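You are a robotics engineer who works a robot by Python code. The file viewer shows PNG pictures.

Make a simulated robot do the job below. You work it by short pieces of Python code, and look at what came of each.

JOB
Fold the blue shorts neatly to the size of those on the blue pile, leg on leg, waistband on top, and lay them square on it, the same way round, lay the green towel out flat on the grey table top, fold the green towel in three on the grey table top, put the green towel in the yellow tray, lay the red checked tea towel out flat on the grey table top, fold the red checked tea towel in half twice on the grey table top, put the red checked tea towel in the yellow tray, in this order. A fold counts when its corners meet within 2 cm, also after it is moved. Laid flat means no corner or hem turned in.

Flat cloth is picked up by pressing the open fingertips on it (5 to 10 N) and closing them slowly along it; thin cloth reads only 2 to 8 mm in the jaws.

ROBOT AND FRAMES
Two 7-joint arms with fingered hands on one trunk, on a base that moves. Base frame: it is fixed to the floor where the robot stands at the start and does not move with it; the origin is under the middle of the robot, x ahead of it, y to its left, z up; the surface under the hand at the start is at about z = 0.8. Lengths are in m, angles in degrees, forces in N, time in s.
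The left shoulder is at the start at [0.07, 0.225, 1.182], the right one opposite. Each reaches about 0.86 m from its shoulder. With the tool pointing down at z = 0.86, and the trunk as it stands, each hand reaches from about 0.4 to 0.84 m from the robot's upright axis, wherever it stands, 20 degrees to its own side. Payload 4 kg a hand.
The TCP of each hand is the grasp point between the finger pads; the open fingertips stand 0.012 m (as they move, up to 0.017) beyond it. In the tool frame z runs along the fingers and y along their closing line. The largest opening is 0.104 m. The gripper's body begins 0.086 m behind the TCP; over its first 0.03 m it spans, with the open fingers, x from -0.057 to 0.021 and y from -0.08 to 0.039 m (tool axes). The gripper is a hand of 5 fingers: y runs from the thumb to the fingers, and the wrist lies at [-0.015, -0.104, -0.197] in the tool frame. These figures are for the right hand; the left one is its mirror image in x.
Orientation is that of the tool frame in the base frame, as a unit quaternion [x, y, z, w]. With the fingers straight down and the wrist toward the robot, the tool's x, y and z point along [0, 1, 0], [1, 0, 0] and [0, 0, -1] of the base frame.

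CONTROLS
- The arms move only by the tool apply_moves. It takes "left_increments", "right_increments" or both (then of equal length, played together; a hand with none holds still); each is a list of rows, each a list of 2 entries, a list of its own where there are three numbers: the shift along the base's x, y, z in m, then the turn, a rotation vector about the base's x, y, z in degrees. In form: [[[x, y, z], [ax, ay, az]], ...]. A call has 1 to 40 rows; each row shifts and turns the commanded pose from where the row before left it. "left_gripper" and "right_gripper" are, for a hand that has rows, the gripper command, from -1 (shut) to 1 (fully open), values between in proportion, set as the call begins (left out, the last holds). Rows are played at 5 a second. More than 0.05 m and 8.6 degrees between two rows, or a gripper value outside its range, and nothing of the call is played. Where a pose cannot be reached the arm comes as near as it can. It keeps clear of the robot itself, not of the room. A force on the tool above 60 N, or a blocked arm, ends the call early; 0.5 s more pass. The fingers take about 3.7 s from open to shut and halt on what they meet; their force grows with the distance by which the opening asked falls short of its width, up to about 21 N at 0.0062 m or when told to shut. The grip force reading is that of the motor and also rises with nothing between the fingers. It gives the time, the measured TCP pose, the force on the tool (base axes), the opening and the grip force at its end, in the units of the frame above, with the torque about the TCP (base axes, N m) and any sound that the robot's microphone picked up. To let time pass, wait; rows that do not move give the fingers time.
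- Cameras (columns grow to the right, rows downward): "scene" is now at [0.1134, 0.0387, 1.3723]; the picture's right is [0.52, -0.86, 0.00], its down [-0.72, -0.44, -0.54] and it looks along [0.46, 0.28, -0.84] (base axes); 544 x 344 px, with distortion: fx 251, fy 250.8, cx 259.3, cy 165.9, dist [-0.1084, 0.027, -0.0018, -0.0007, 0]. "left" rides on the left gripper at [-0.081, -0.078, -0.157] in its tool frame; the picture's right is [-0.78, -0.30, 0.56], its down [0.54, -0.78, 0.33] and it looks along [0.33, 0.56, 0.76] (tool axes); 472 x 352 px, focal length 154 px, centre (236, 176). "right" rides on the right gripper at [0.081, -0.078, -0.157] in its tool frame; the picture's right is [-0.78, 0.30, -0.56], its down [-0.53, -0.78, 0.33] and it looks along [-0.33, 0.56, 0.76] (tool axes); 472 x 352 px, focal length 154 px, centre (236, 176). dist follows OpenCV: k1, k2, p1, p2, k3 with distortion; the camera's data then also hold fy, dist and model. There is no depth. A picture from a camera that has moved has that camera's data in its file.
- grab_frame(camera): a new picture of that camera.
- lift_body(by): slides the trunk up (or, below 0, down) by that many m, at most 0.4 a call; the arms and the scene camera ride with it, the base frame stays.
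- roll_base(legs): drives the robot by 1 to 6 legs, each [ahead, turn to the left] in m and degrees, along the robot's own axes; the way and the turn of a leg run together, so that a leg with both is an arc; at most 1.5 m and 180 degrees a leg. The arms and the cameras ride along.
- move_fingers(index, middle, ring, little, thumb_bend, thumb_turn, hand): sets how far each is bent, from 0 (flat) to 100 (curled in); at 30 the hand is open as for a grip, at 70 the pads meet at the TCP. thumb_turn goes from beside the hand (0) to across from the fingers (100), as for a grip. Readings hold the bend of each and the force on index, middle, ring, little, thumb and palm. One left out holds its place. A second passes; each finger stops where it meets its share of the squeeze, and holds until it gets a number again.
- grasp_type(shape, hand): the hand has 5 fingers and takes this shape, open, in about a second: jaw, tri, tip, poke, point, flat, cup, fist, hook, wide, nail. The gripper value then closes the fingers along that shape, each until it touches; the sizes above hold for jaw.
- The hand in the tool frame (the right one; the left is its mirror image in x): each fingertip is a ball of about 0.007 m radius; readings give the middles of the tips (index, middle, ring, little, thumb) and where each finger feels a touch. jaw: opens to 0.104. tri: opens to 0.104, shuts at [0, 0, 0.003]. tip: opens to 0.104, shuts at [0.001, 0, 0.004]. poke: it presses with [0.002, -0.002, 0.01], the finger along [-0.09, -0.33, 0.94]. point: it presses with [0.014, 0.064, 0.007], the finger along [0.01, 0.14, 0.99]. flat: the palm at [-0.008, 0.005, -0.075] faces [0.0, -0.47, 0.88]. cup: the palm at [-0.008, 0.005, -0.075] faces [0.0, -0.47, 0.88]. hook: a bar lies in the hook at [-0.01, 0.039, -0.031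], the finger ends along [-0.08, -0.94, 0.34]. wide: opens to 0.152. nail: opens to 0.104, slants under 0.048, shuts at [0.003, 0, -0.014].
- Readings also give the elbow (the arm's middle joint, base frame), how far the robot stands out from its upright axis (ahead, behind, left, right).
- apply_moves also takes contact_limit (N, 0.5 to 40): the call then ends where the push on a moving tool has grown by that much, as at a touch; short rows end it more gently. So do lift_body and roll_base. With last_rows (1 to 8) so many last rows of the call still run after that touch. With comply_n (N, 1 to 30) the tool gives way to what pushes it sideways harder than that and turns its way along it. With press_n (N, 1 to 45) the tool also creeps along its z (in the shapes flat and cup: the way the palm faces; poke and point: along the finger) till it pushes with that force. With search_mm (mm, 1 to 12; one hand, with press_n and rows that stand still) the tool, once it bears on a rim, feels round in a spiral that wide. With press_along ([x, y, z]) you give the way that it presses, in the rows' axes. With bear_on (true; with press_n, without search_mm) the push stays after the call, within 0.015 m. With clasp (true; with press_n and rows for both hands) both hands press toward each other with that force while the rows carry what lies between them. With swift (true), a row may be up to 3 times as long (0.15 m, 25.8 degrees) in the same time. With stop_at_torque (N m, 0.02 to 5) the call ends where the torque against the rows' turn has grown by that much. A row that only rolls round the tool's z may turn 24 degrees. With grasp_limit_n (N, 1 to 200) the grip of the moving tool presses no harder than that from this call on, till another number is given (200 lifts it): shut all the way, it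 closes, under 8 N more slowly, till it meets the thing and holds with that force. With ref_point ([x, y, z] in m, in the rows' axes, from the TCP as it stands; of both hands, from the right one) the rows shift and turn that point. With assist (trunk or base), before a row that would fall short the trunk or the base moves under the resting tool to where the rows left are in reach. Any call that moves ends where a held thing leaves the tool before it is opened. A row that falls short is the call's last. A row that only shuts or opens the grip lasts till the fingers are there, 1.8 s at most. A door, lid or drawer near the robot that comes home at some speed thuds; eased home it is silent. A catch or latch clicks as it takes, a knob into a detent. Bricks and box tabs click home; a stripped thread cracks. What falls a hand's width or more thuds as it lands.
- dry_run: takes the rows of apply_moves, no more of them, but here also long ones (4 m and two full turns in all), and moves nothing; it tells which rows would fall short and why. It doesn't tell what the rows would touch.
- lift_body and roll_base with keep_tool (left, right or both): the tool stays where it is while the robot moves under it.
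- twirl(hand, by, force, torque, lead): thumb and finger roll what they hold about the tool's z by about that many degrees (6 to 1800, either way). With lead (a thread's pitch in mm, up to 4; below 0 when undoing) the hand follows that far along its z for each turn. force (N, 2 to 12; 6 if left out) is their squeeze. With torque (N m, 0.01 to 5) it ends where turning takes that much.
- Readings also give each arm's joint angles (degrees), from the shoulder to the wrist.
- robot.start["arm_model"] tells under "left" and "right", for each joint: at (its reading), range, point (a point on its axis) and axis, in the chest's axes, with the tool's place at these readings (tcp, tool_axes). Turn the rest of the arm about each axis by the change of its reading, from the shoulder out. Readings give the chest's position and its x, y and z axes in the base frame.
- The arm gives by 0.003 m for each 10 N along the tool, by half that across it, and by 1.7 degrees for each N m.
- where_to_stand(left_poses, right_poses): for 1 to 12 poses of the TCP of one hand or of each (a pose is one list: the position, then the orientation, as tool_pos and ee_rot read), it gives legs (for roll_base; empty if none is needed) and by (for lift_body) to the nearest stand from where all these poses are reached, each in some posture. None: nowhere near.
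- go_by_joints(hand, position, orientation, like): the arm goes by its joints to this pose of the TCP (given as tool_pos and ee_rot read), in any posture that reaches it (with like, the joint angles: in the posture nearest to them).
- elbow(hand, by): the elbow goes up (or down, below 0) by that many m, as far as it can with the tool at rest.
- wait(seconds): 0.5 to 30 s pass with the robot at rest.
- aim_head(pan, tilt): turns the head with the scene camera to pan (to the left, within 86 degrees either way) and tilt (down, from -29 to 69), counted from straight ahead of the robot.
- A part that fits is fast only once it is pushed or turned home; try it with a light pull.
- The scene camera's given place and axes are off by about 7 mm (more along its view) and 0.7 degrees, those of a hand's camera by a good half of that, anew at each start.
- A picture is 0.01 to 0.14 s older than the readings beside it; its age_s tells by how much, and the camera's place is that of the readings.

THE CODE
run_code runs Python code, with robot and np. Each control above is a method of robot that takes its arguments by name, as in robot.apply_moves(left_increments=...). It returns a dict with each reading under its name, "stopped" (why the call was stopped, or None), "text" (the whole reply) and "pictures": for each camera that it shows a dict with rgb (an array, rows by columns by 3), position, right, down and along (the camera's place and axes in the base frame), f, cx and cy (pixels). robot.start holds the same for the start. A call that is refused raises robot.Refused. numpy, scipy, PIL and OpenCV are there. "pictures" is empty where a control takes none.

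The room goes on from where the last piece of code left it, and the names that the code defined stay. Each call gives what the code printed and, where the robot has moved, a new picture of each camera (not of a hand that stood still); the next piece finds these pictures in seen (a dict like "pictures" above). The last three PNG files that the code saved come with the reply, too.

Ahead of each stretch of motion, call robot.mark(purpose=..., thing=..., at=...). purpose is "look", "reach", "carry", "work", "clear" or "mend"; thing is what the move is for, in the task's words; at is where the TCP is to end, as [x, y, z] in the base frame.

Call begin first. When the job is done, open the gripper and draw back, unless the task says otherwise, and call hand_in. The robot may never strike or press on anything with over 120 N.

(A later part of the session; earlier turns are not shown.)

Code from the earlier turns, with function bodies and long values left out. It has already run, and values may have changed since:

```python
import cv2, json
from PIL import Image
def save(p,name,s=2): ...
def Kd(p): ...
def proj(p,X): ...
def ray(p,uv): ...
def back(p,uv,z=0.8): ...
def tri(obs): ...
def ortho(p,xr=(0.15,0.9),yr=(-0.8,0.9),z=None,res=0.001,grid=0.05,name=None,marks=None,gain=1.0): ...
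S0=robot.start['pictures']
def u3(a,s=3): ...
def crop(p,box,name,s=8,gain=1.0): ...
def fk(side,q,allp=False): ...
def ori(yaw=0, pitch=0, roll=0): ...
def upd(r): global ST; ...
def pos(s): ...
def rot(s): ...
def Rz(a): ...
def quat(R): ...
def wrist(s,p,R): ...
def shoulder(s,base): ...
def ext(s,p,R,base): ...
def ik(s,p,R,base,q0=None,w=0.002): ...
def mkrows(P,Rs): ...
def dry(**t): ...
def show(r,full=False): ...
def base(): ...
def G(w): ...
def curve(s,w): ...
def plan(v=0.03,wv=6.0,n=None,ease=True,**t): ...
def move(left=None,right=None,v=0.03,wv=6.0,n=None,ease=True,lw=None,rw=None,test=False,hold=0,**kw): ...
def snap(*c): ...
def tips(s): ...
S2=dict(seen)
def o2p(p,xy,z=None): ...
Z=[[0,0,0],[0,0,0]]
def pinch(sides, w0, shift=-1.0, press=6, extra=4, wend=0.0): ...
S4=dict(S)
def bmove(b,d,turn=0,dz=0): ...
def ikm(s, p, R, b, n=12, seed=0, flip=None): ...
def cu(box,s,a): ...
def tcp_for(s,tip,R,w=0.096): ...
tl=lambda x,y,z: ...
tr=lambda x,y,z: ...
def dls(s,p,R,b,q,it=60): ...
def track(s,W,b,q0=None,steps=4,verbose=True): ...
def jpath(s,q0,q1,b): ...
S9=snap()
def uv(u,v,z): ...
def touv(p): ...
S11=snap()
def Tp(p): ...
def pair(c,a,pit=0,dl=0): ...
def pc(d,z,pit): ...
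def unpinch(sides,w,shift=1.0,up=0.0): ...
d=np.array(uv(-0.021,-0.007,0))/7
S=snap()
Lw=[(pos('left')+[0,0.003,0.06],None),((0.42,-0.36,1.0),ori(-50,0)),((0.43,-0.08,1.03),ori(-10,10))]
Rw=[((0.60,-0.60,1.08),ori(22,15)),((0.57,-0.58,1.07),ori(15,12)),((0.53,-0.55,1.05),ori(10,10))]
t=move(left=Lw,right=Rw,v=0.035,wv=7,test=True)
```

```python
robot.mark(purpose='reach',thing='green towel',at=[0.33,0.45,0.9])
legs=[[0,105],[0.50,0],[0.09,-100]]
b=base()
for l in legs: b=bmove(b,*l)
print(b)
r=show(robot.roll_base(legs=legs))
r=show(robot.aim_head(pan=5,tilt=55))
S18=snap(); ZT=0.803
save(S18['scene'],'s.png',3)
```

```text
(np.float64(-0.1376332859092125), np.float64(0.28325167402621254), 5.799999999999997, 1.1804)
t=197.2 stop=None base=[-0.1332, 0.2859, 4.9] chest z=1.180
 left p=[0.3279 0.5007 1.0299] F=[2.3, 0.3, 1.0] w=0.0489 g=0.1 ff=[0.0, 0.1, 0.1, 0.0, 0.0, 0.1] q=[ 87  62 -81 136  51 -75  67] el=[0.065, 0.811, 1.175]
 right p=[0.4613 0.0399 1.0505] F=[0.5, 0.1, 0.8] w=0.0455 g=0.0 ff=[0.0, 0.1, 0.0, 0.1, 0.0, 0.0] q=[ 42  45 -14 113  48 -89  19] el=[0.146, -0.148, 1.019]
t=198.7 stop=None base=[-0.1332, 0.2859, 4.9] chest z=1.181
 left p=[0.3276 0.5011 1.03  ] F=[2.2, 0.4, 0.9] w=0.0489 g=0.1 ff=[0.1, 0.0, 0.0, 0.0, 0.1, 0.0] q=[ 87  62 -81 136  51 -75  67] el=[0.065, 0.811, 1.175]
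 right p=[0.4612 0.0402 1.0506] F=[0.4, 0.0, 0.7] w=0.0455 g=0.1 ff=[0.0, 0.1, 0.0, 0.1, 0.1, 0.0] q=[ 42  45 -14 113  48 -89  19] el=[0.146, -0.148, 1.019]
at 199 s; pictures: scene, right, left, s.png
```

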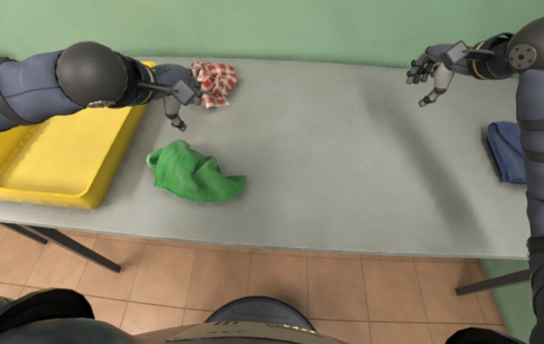

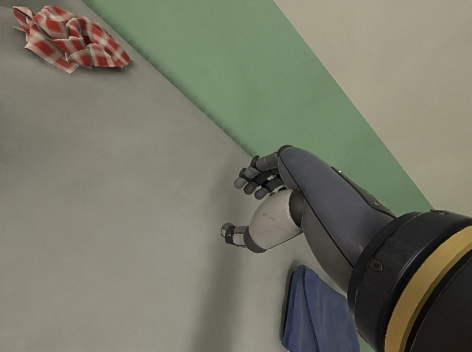

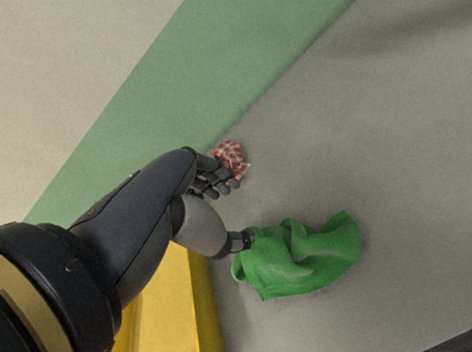

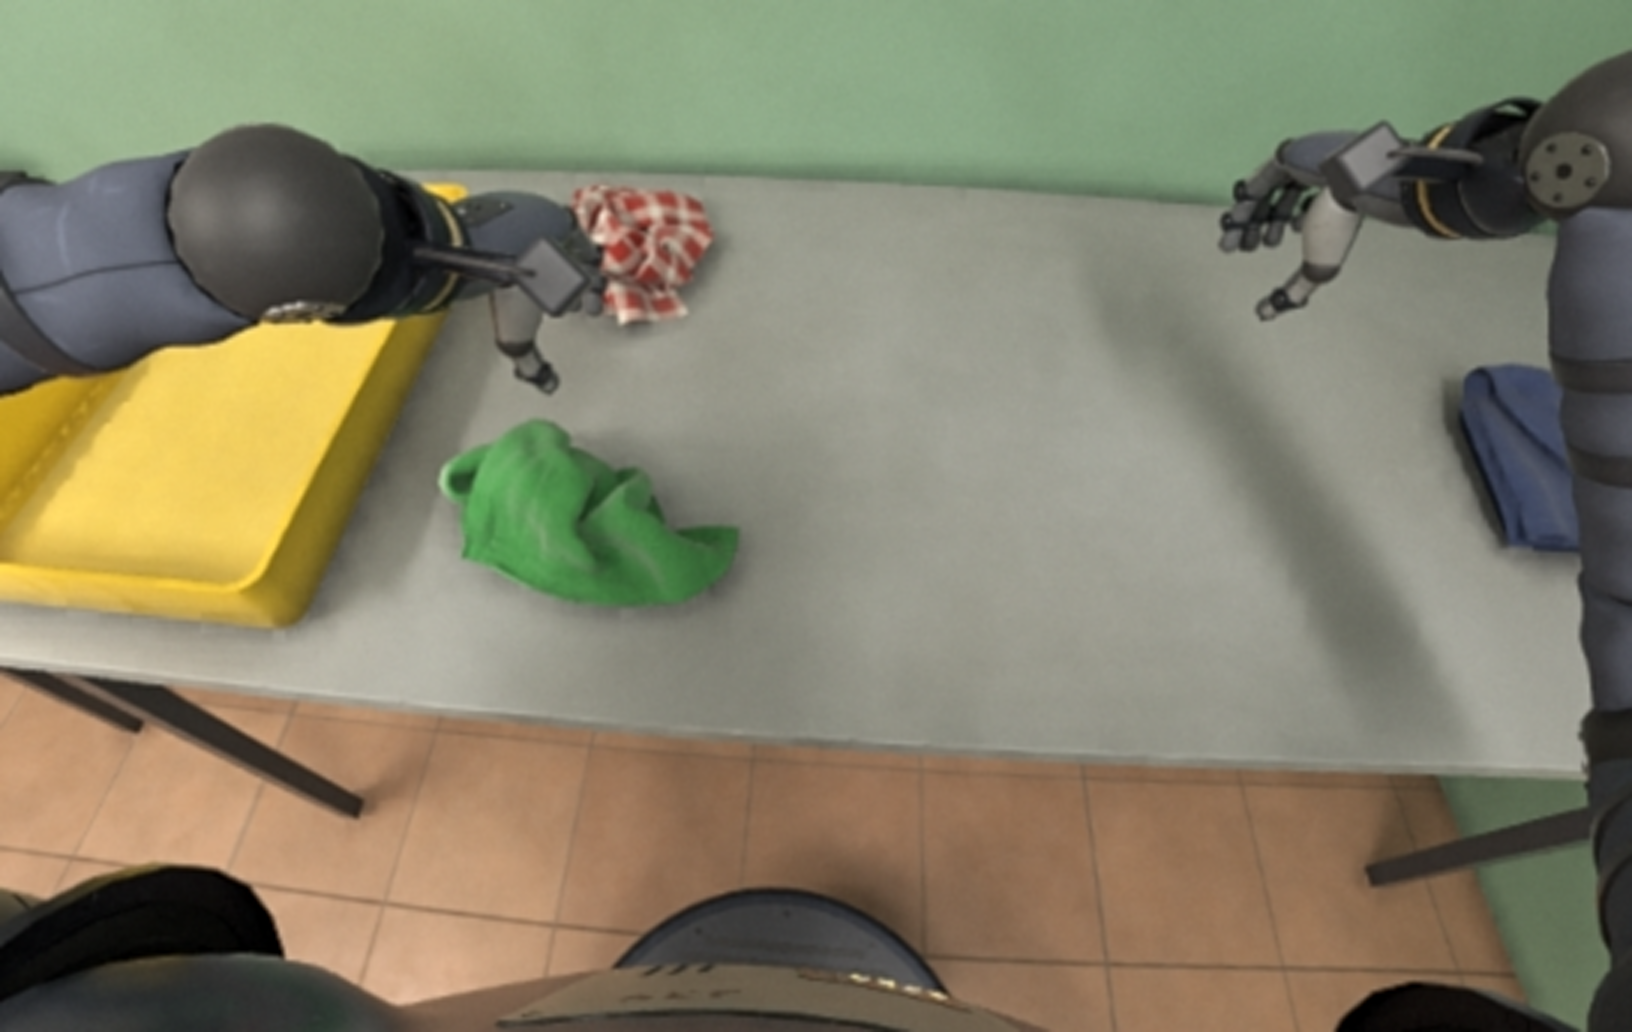

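```python
def avg(cam,n=6):
    ps=[robot.grab_frame(camera=cam)['pictures'][cam] for i in range(n)]
    p=dict(ps[-1]); p['rgb']=np.mean([q['rgb'].astype(float) for q in ps],0).round().astype(np.uint8); return p
def around(p,X,r,name=None,size=640,gain=1.5,gamma=1.0):
    X=np.array(X,float); c=proj(p,X)[0]; d=np.linalg.norm(X-p['position']); 
    # virtual pinhole view looking at X, upright
    a=(X-p['position'])/d; rt=np.cross(a,[0,0,1.]); 
    if np.linalg.norm(rt)<0.2: rt=np.cross(a,[1.,0,0])
    rt/=np.linalg.norm(rt); dn=np.cross(a,rt)
    g=np.linspace(-r,r,size); U,V=np.meshgrid(g,g)
    P=X+U[...,None]*rt+V[...,None]*dn
    uvs=proj(p,P.reshape(-1,3)).astype(np.float32)
    im=cv2.remap(np.ascontiguousarray(p['rgb']),uvs[:,0].reshape(size,size),uvs[:,1].reshape(size,size),cv2.INTER_CUBIC)
    im=np.clip(255*(im/255.*gain)**gamma,0,255).astype(np.uint8)
    f=d*(size-1)/(2*r)
    v=dict(rgb=im,position=np.array(p['position']),right=rt,down=dn,along=a,f=f,cx=(size-1)/2,cy=(size-1)/2)
    if name: Image.fromarray(im).save(name)
    return v
def mosaic(vs,name,cols=2):
    ims=[v['rgb'] for v in vs]
    while len(ims)%cols: ims.append(np.zeros_like(ims[0]))
    Image.fromarray(np.vstack([np.hstack(ims[i:i+cols]) for i in range(0,len(ims),cols)])).save(name)
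GL=avg('left'); GS=avg('scene')
X=(0.32,0.54,0.83)
V=[around(p,X,0.19,size=700,gain=g) for p,g in [(GL,1.7),(GS,1.3),(S0['scene'],1.3),(S9['left'],1.8)]]
mosaic(V,'m1.png')
V2=[around(p,X,0.19,size=700,gain=g) for p,g in [(S9['right'],1.7),(S2['left'],1.6),(S2['right'],1.7),(S4['left'],1.8)]]
mosaic(V2,'m2.png')
```

```text
at 199 s; pictures: m1.png, m2.png
```

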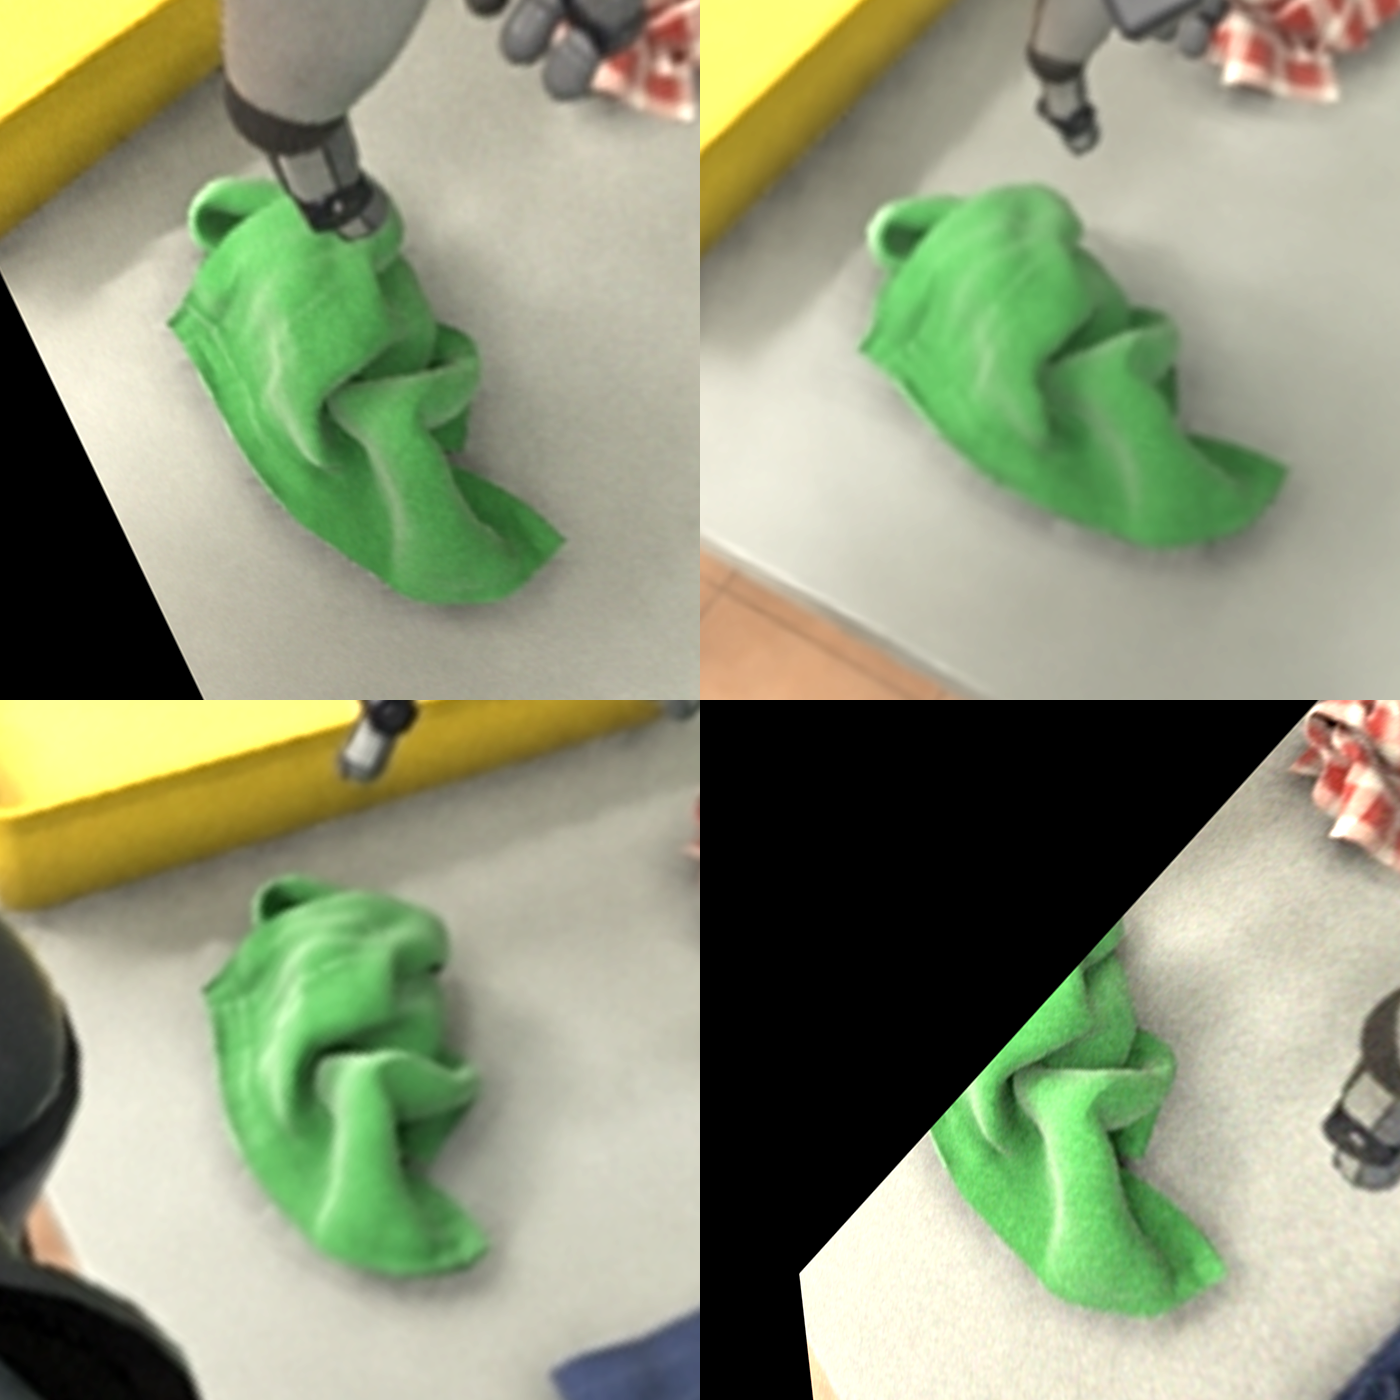

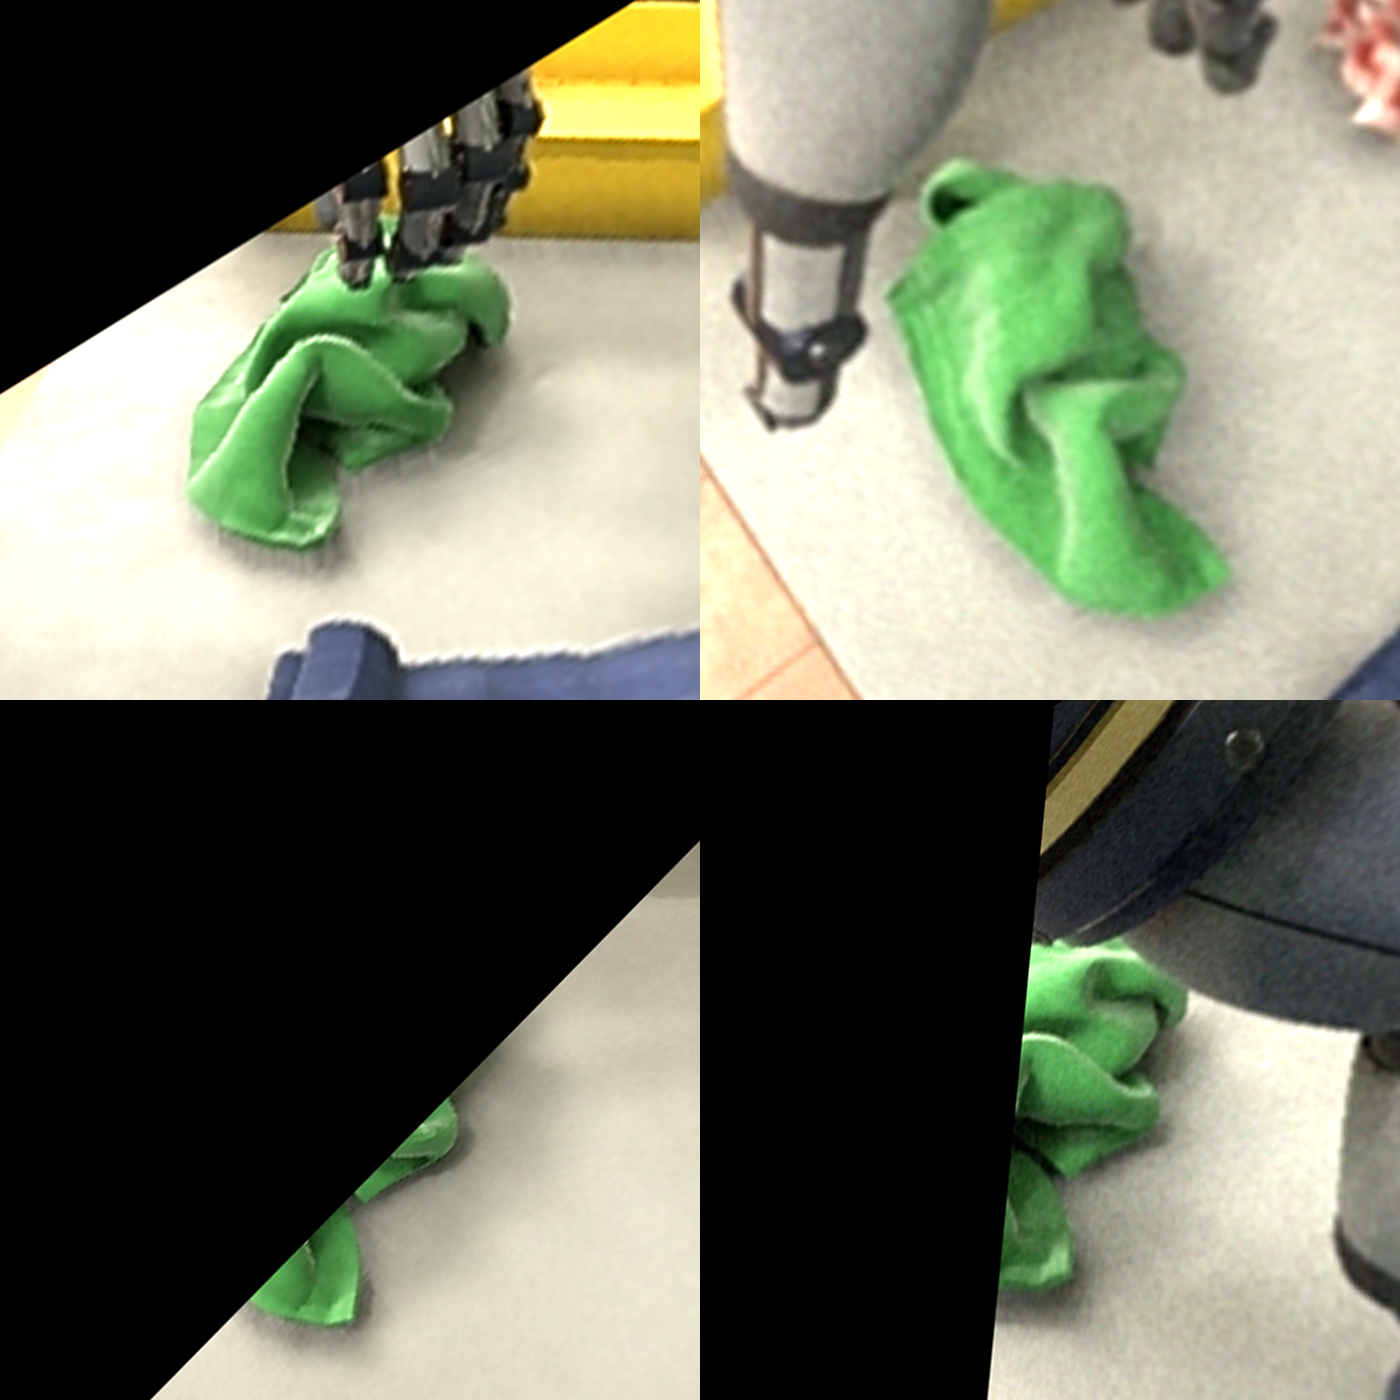

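```python
def vt(obs):
    X,e=tri([(v,np.array(u)%700) for v,u in obs]); return X,np.round(e,4)
print('A',vt([(V[0],(167,323)),(V[1],(860,348)),(V[2],(203,992)),(V2[1],(887,296))]))
print('B',vt([(V[0],(567,542)),(V[1],(1289,468)),(V[2],(488,1248)),(V[3],(1226,1272)),(V2[1],(1230,573)),(V2[2],(351,1325))]))
print('C',vt([(V[3],(1143,1157)),(V2[0],(355,470)),(V2[2],(365,1202)),(V2[3],(1065,1176))]))
ortho(GL,name='o1.png',xr=(0.2,0.5),yr=(0.35,0.75),z=0.812,res=0.0004,grid=0.02,gain=1.7)
sc0=S0['scene']; sc1=S18['scene']
print('rim near right',tri([(sc0,u3((150,395))),(sc1,u3((250,590))),(S2['left'],u3((612,842)))]))
print('rim far right',tri([(sc0,u3((490,95))),(sc1,u3((465,187))),(S2['left'],u3((577,432)))]))
ortho(sc0,name='o2.png',xr=(0.05,0.85),yr=(0.6,1.3),z=0.89,res=0.001)
ortho(S11['scene'],name='o3.png',xr=(0.05,0.85),yr=(0.6,1.3),z=0.89,res=0.001)
```

```text
A (array([0.2622, 0.6248, 0.8223]), array([0.0032, 0.0037, 0.0019, 0.0027]))
B (array([0.3319, 0.3949, 0.8208]), array([0.0039, 0.0051, 0.0023, 0.0048, 0.0033, 0.005 ]))
C (array([0.3334, 0.4667, 0.8027]), array([0.0028, 0.0018, 0.0037, 0.005 ]))
rim near right (array([0.1724, 0.7392, 0.8909]), [np.float64(0.005045807573166031), np.float64(0.0022525158975078064), np.float64(0.003479889701853934)])
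rim far right (array([0.6721, 0.7746, 0.9092]), [np.float64(0.0027878879490912875), np.float64(0.003534649349625919), np.float64(0.004508851926362257)])
at 199 s; pictures: o1.png, o2.png, o3.png
```

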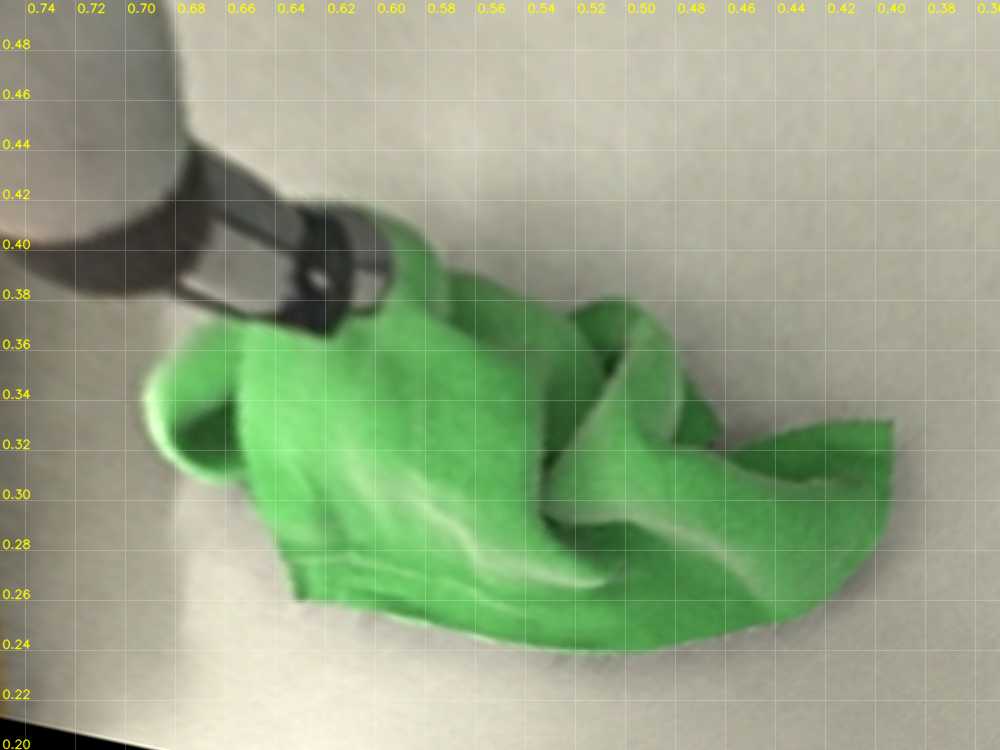

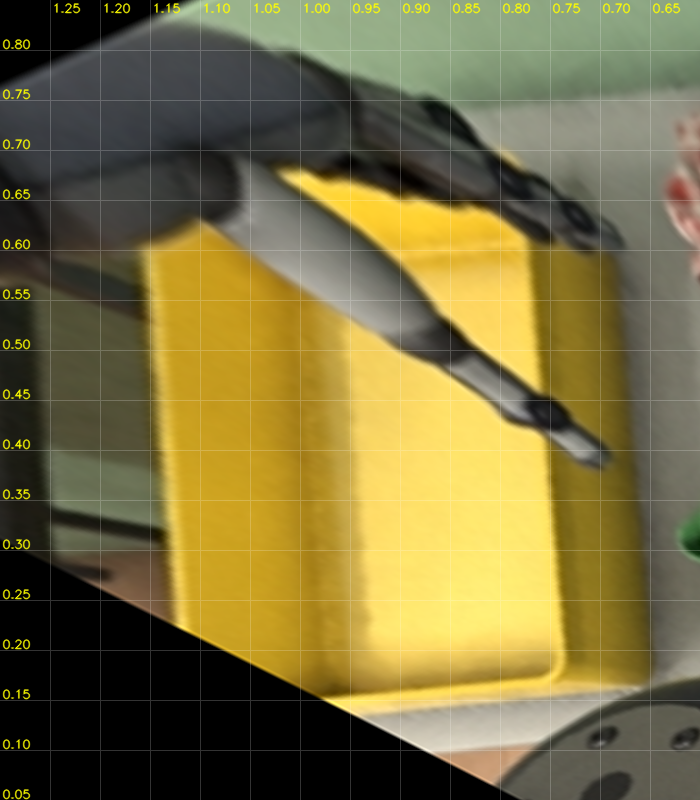

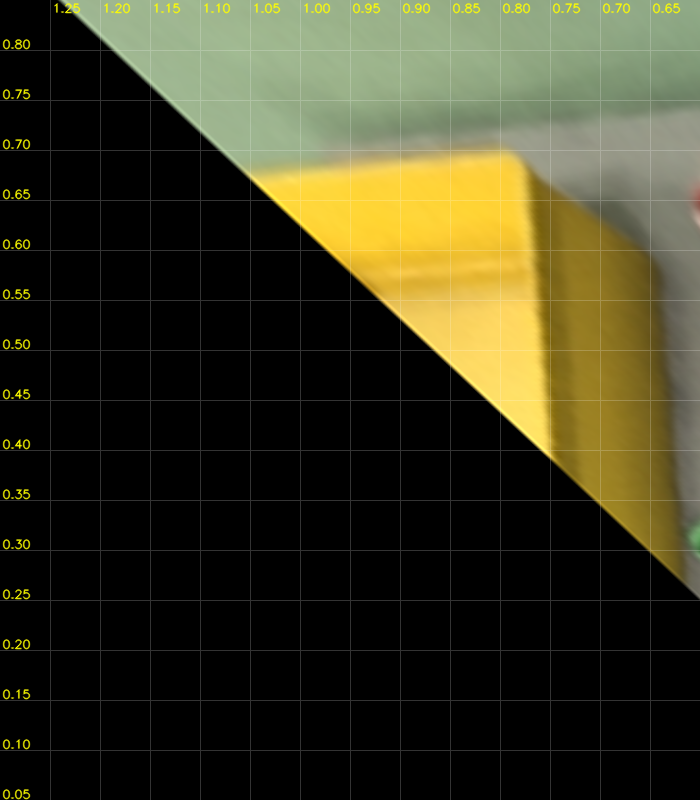

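```python
r=show(robot.lift_body(by=0.11))
Lw=[((0.26,0.58,0.98),ori(-12,25)),((0.235,0.607,0.865),ori(-12,35))]
Rw=[((0.38,0.27,1.02),ori(50,10)),((0.316,0.39,0.875),ori(85,12))]
t=move(left=Lw+[((0.262,0.605,0.822),None)],right=Rw+[((0.314,0.402,0.815),None)],wv=7,test=True)
if 'every row' in t:
    r=move(left=Lw,right=Rw,wv=7,lw=0.03,rw=0.03)
    L_=avg('left');R_=avg('right');S_=avg('scene',3)
    V=[around(L_,(0.28,0.59,0.82),0.09,size=700,gain=1.7),around(R_,(0.31,0.42,0.815),0.09,size=700,gain=1.7),around(R_,(0.28,0.59,0.82),0.09,size=700,gain=1.7),around(S_,(0.30,0.52,0.82),0.19,size=700,gain=1.3)]
    mosaic(V,'m1.png')
```

```text
t=200.6 stop=None base=[-0.1332, 0.2859, 4.9] chest z=1.290
 left p=[0.328  0.5012 1.1392] F=[2.0, 0.0, 0.5] w=0.0489 g=0.1 ff=[0.1, 0.1, 0.0, 0.0, 0.1, 0.1] q=[ 87  62 -81 136  51 -75  67] el=[0.065, 0.811, 1.284]
 right p=[0.4616 0.0402 1.1595] F=[0.0, 1.5, -0.1] w=0.0455 g=0.1 ff=[0.0, 0.0, 0.1, 0.0, 0.1, 0.1] q=[ 42  45 -14 113  48 -89  19] el=[0.146, -0.148, 1.128]
21 rows: every row is in reach
t=205.0 stop=None base=[-0.1332, 0.2859, 4.9] chest z=1.291
 left p=[0.2344 0.6069 0.866 ] F=[-0.1, 0.8, 0.7] w=0.0299 g=0.0 ff=[0.0, 0.0, 0.0, 0.0, 0.0, 0.0] q=[  37   76 -106  115  -74  -52  137] el=[-0.054, 0.834, 1.207]
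 right p=[0.3154 0.3897 0.876 ] F=[0.4, 0.0, 0.6] w=0.0302 g=0.1 ff=[0.0, 0.1, 0.0, 0.0, 0.0, 0.0] q=[ 31  18 -53  92  61 -56 -36] el=[0.135, -0.004, 1.023]
 left joints allow a turn about the tool's z of: [80.0, -170.0] | right joints allow a turn about the tool's z of: [80.0, -160.0]
at 205 s; pictures: scene, right, left, m1.png
```

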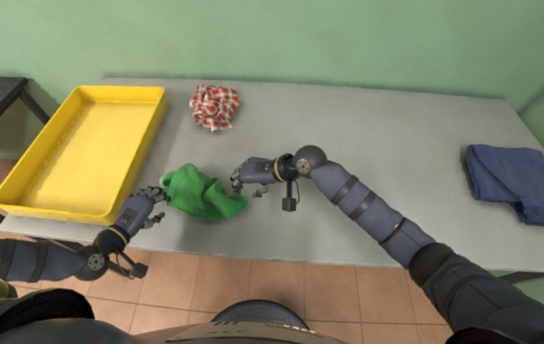

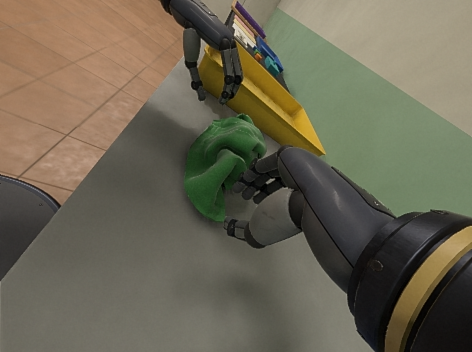

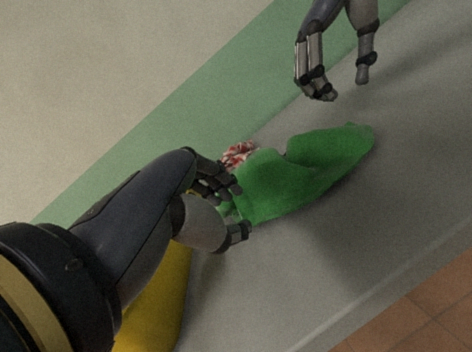

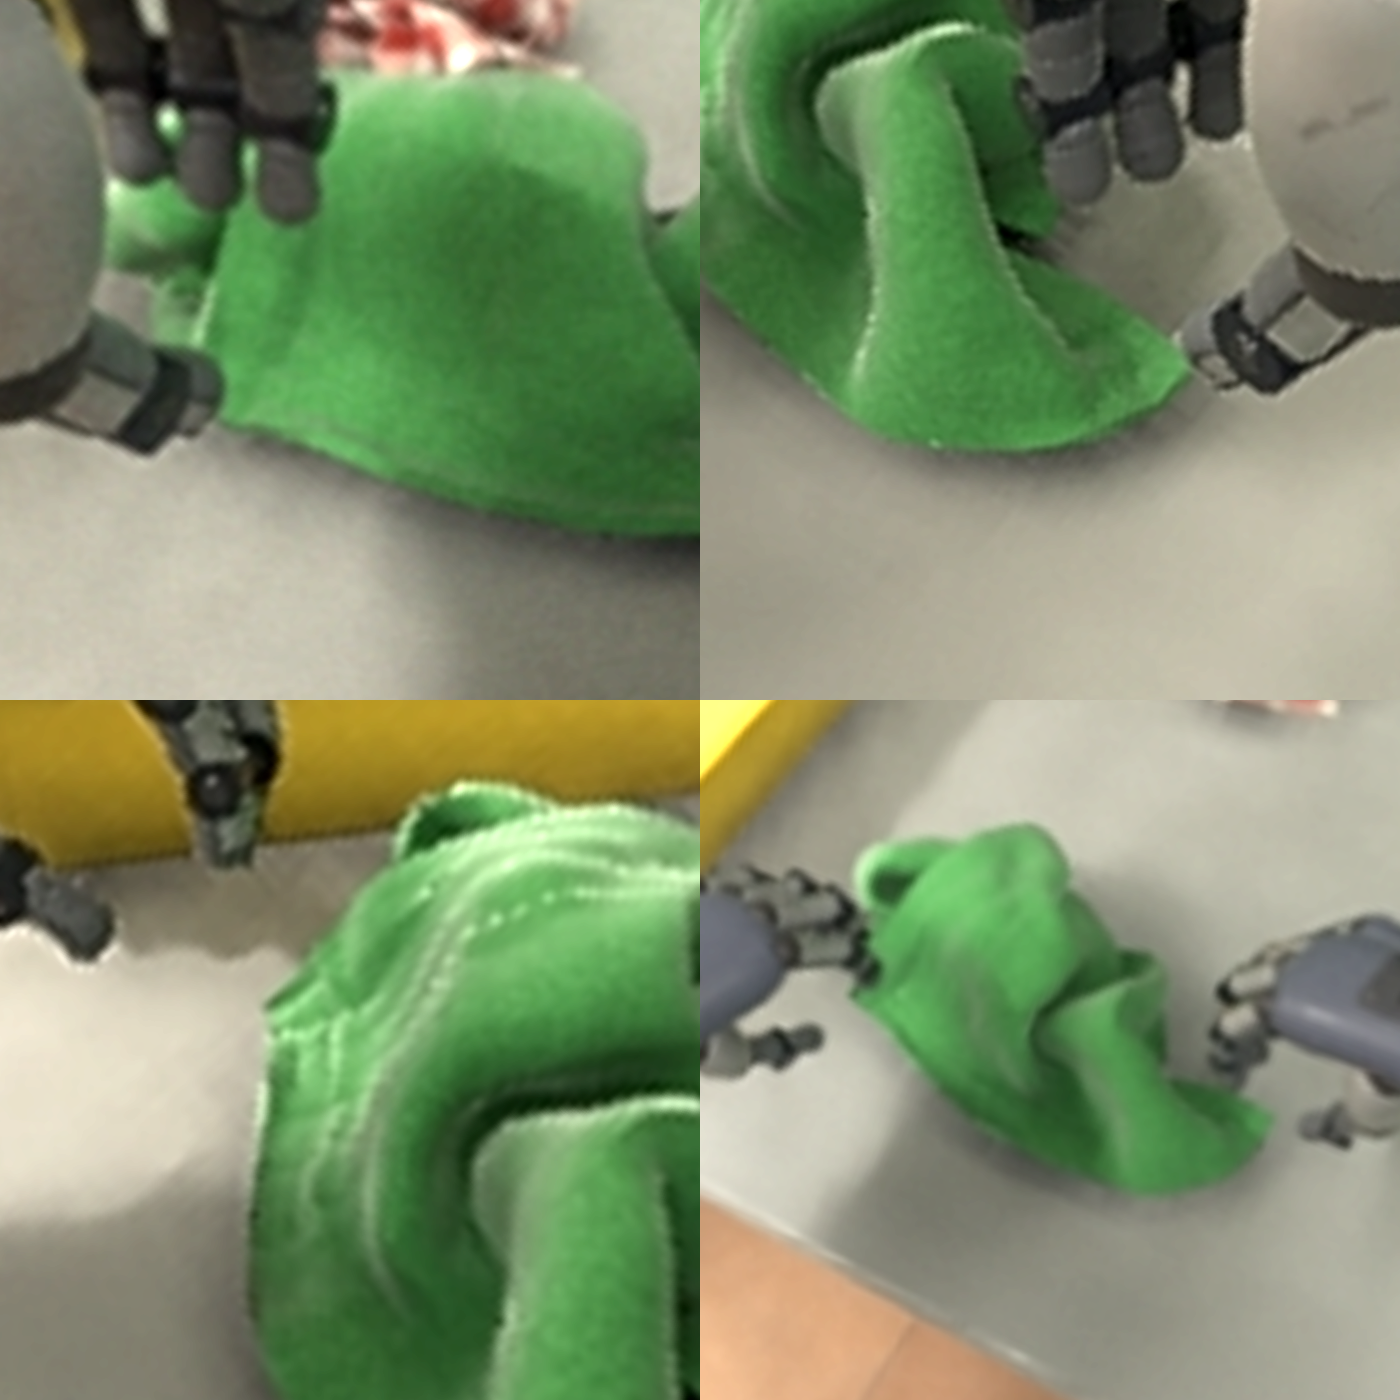

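```python
print('A',tri([(V[2],(266,312)),(V[3],(148,295)),(GL,o2p(GL,(0.2595,0.632),0.812))]))
print('B',tri([(V[1],(497,360)),(V[3],(574,415)),(GL,o2p(GL,(0.332,0.393),0.812))]))
# hem height along the near edge: left view against top view
for yy,xx in [(0.60,0.2555),(0.58,0.250),(0.55,0.243)]:
    c,D=ray(GL,o2p(GL,(xx,yy),0.812)); 
    print(yy,[ (z,proj(V[0],c+D[0]*(z-c[2])/D[0][2])[0].round()) for z in (0.805,0.812,0.82)])
```

```text
A (array([0.2638, 0.6345, 0.8091]), [np.float64(0.0018433055839727026), np.float64(0.004818822226882823), np.float64(0.003965724449862117)])
B (array([0.3324, 0.3951, 0.823 ]), [np.float64(0.003919368677676111), np.float64(0.004260637003835526), np.float64(0.003964781622000739)])
0.6 [(0.805, array([283., 447.])), (0.812, array([294., 426.])), (0.82, array([308., 402.]))]
0.58 [(0.805, array([362., 468.])), (0.812, array([374., 447.])), (0.82, array([388., 422.]))]
0.55 [(0.805, array([490., 499.])), (0.812, array([503., 477.])), (0.82, array([518., 451.]))]
at 205 s; pictures: none, as the robot has not moved
```

```python
Lw=[((0.262,0.612,0.85),ori(-12,20)),((0.269,0.613,0.822),ori(-12,10))]
Rw=[((0.313,0.402,0.85),ori(88,7)),((0.313,0.404,0.82),ori(88,4))]
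t=move(left=Lw,right=Rw,v=0.015,test=True)
if 'every row' in t:
    r=move(left=Lw,right=Rw,v=0.015)
    r=show(robot.apply_moves(left_increments=[[[0,0,-0.003],[0,0,0]]]*2+[Z]*4,right_increments=[[[0,0,-0.003],[0,0,0]]]*2+[Z]*4,press_n=6))
    print(tips('left'),tips('right'))
    def hv(r=0.07,name='m1.png',extra=True):
        global L_,R_,S_,V
        L_=avg('left',4);R_=avg('right',2);S_=avg('scene',2)
        V=[around(L_,pos('left'),r,size=600,gain=1.8),around(R_,pos('right'),r,size=600,gain=1.8)]
        if extra: V+=[around(S_,pos('left'),r*1.3,size=600,gain=1.3),around(S_,pos('right'),r*1.3,size=600,gain=1.3)]
        mosaic(V,name)
    hv()
```

```text
7 rows: every row is in reach
t=206.9 stop=None base=[-0.1332, 0.2859, 4.9] chest z=1.291
 left p=[0.2688 0.6129 0.8221] F=[2.8, 1.1, 1.0] w=0.0299 g=0.1 ff=[0.0, 0.1, 0.0, 0.0, 0.1, 0.0] q=[  54   70 -108  112  -20  -30  100] el=[-0.011, 0.828, 1.21]
 right p=[0.3129 0.4035 0.8206] F=[1.1, 1.1, -0.7] w=0.0302 g=0.0 ff=[0.1, 0.1, 0.0, 0.0, 0.0, 0.1] q=[ 33  12 -58  81  57 -56 -38] el=[0.144, 0.031, 1.023]
 left joints allow a turn about the tool's z of: [290.0, -140.0] | right joints allow a turn about the tool's z of: [80.0, -90.0]
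t=208.8 stop=None base=[-0.1332, 0.2859, 4.9] chest z=1.291
 left p=[0.2694 0.6121 0.8163] F=[1.0, 1.5, 5.7] w=0.0304 g=0.2 ff=[0.0, 0.0, 0.1, 0.1, 1.6, 0.1] q=[  52   70 -107  110  -22  -30  101] el=[-0.009, 0.826, 1.206]
 right p=[0.3134 0.4048 0.8134] F=[0.2, -0.8, 6.0] w=0.0294 g=0.0 ff=[0.1, 0.0, 0.0, 0.0, 5.2, 0.1] q=[ 33  12 -58  80  58 -55 -39] el=[0.143, 0.034, 1.022]
 left joints allow a turn about the tool's z of: [290.0, -150.0] | right joints allow a turn about the tool's z of: [80.0, -80.0]
[[0.2899 0.6012 0.8168]
 [0.294  0.6182 0.8158]
 [0.2967 0.6338 0.8195]
 [0.3003 0.6498 0.8323]
 [0.2483 0.6163 0.8095]] [[0.3072 0.4276 0.8117]
 [0.3238 0.4265 0.8109]
 [0.3425 0.4261 0.8153]
 [0.3567 0.4267 0.8269]
 [0.3127 0.3817 0.8089]]
at 209 s; pictures: scene, right, left, m1.png
```

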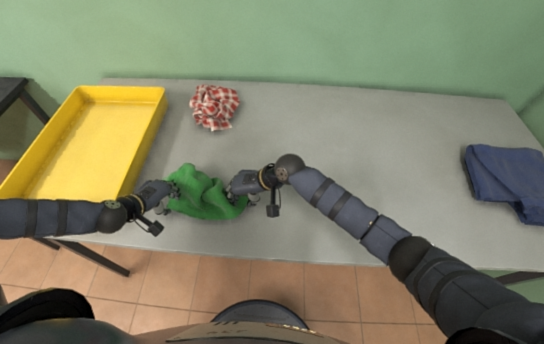

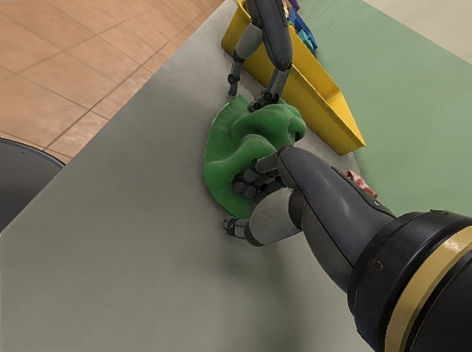

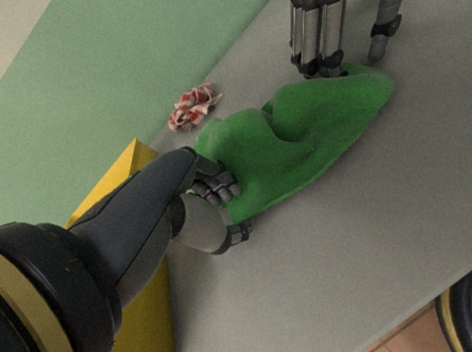

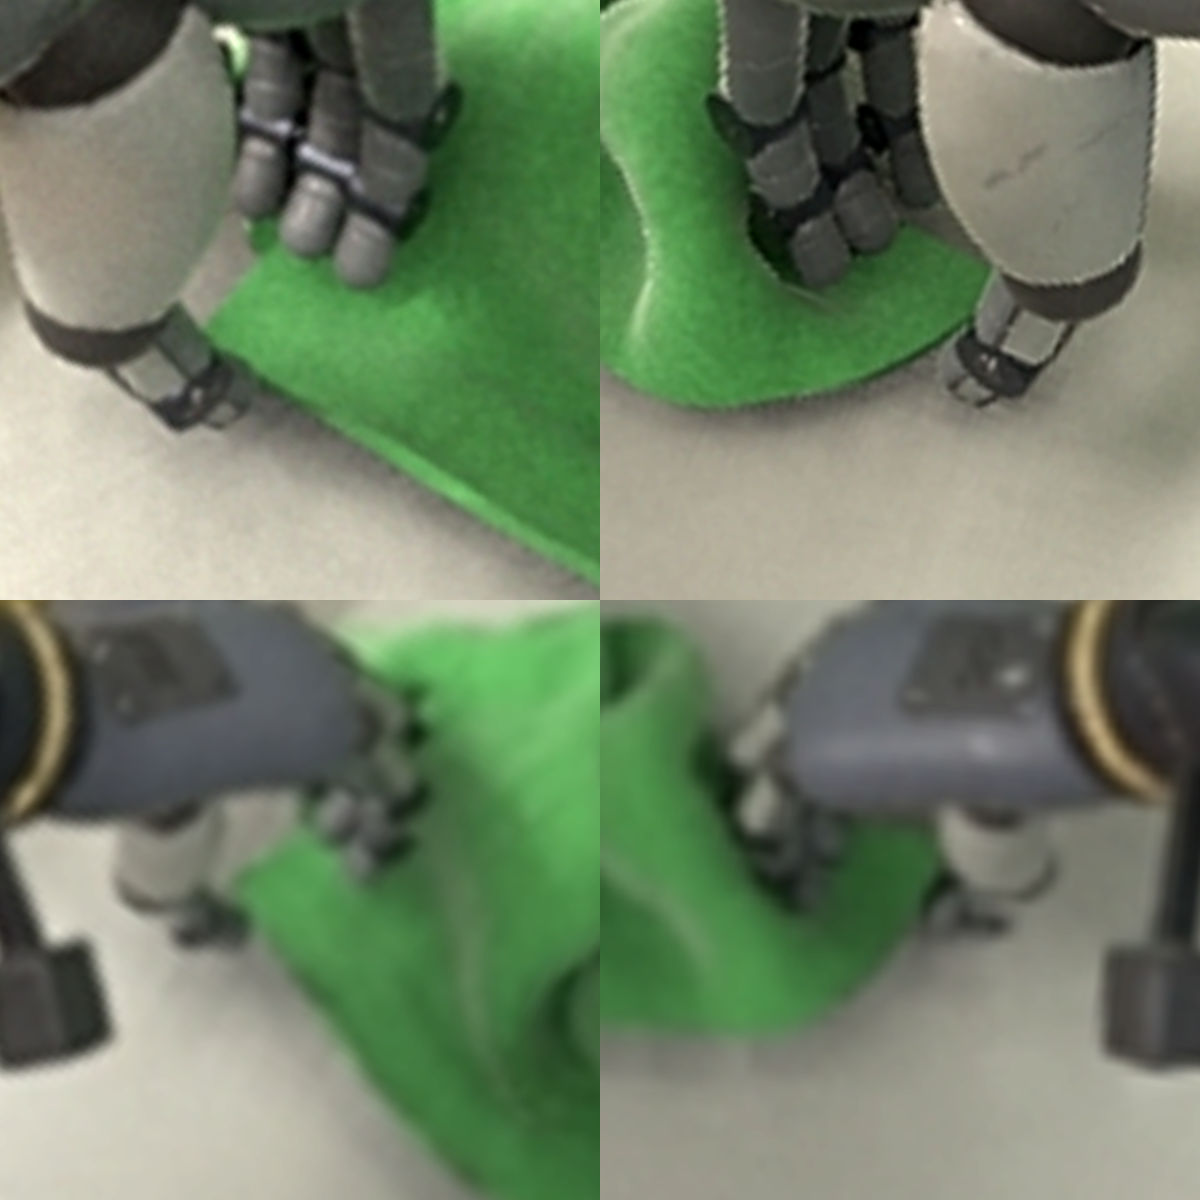

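```python
robot.mark(purpose='work',thing='green towel',at=[0.29,0.35,0.95])
r=pinch(['left','right'],0.03,shift={'left':0.0,'right':0.5},press=5)
Lw=[((0.265,0.612,0.86),ori(-10,12)),((0.275,0.60,0.94),ori(-5,18))]
Rw=[((0.308,0.395,0.86),ori(72,6)),((0.297,0.365,0.94),ori(35,14))]
t=move(left=Lw,right=Rw,v=0.02,test=True)
if 'every row' in t:
    r=move(left=Lw,right=Rw,v=0.02)
    hv(0.14)
```

```text
t=211.4 stop=None base=[-0.1332, 0.2859, 4.9] chest z=1.291
 left p=[0.2694 0.6121 0.8141] F=[1.9, 0.7, 4.7] w=0.0000 g=20.7 ff=[0.0, 0.0, 0.0, 0.1, 0.0, 0.0] q=[  52   69 -107  110  -22  -30  101] el=[-0.008, 0.826, 1.205]
 right p=[0.3131 0.4108 0.8144] F=[0.3, 0.0, 5.9] w=0.0000 g=21.0 ff=[0.0, 0.1, 0.0, 0.0, 0.1, 0.0] q=[ 33  11 -58  79  57 -55 -39] el=[0.143, 0.039, 1.022]
 left joints allow a turn about the tool's z of: [290.0, -150.0] | right joints allow a turn about the tool's z of: [70.0, -80.0]
11 rows: every row is in reach
t=214.4 stop=None base=[-0.1332, 0.2859, 4.9] chest z=1.291
 left p=[0.2756 0.6009 0.939 ] F=[0.4, 0.7, -1.1] w=0.0000 g=3.0 ff=[0.0, 0.0, 0.0, 0.0, 0.0, 0.1] q=[  58   80 -102  131  -12  -43   94] el=[-0.05, 0.842, 1.247]
 right p=[0.2969 0.364  0.9371] F=[0.0, -0.1, -1.1] w=0.0000 g=21.1 ff=[0.0, 0.0, 0.1, 0.0, 0.0, 0.1] q=[ 13  13 -49 120  -1 -71  26] el=[0.047, 0.018, 0.977]
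 left joints allow a turn about the tool's z of: [30.0, -110.0] | right joints allow a turn about the tool's z of: [40.0, -250.0]
at 215 s; pictures: scene, right, left, m1.png
```

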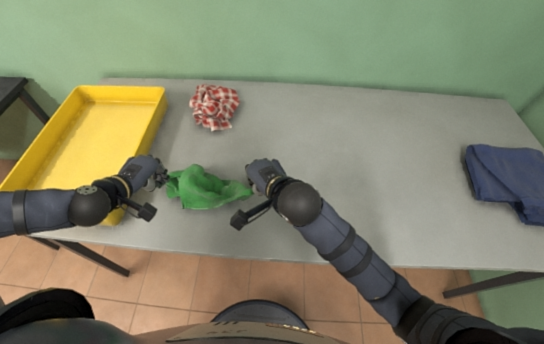

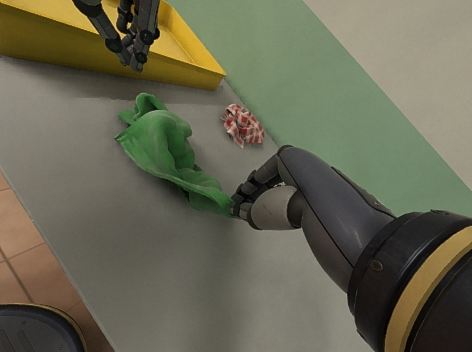

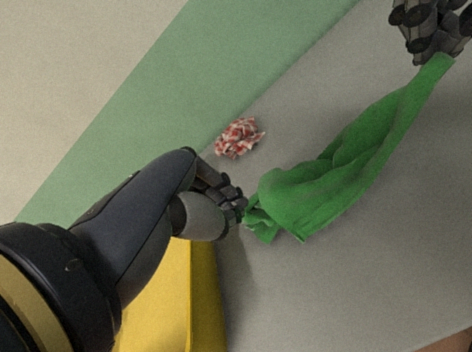

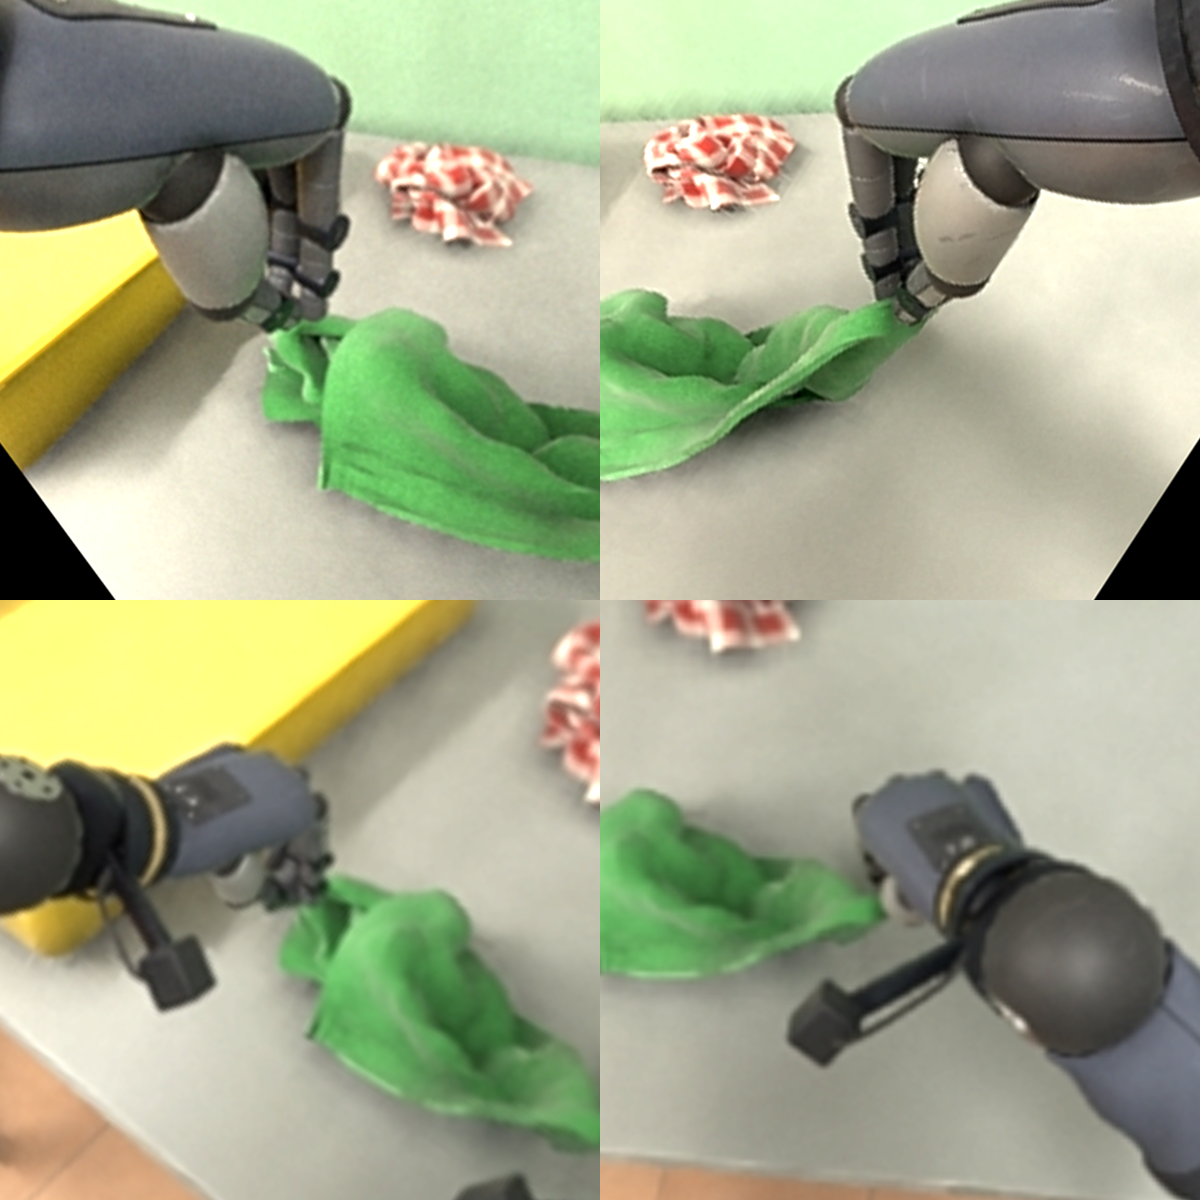

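```python
print('A',tri([(V[0],(322,488)),(V[2],(308,436)),(R_,(115,138))]))
W_=[around(p,(0.29,0.54,0.82),0.1,size=700,gain=g) for p,g in [(L_,1.8),(R_,1.8),(S_,1.3)]]
mosaic(W_,'m1.png')
ortho(L_,name='o1.png',xr=(0.2,0.45),yr=(0.35,0.7),z=0.81,res=0.0004,grid=0.02,gain=1.7)
```

```text
A (array([0.2627, 0.5781, 0.809 ]), [np.float64(0.005021735080994005), np.float64(0.004915536930582356), np.float64(0.001830670191394675)])
at 215 s; pictures: m1.png, o1.png
```

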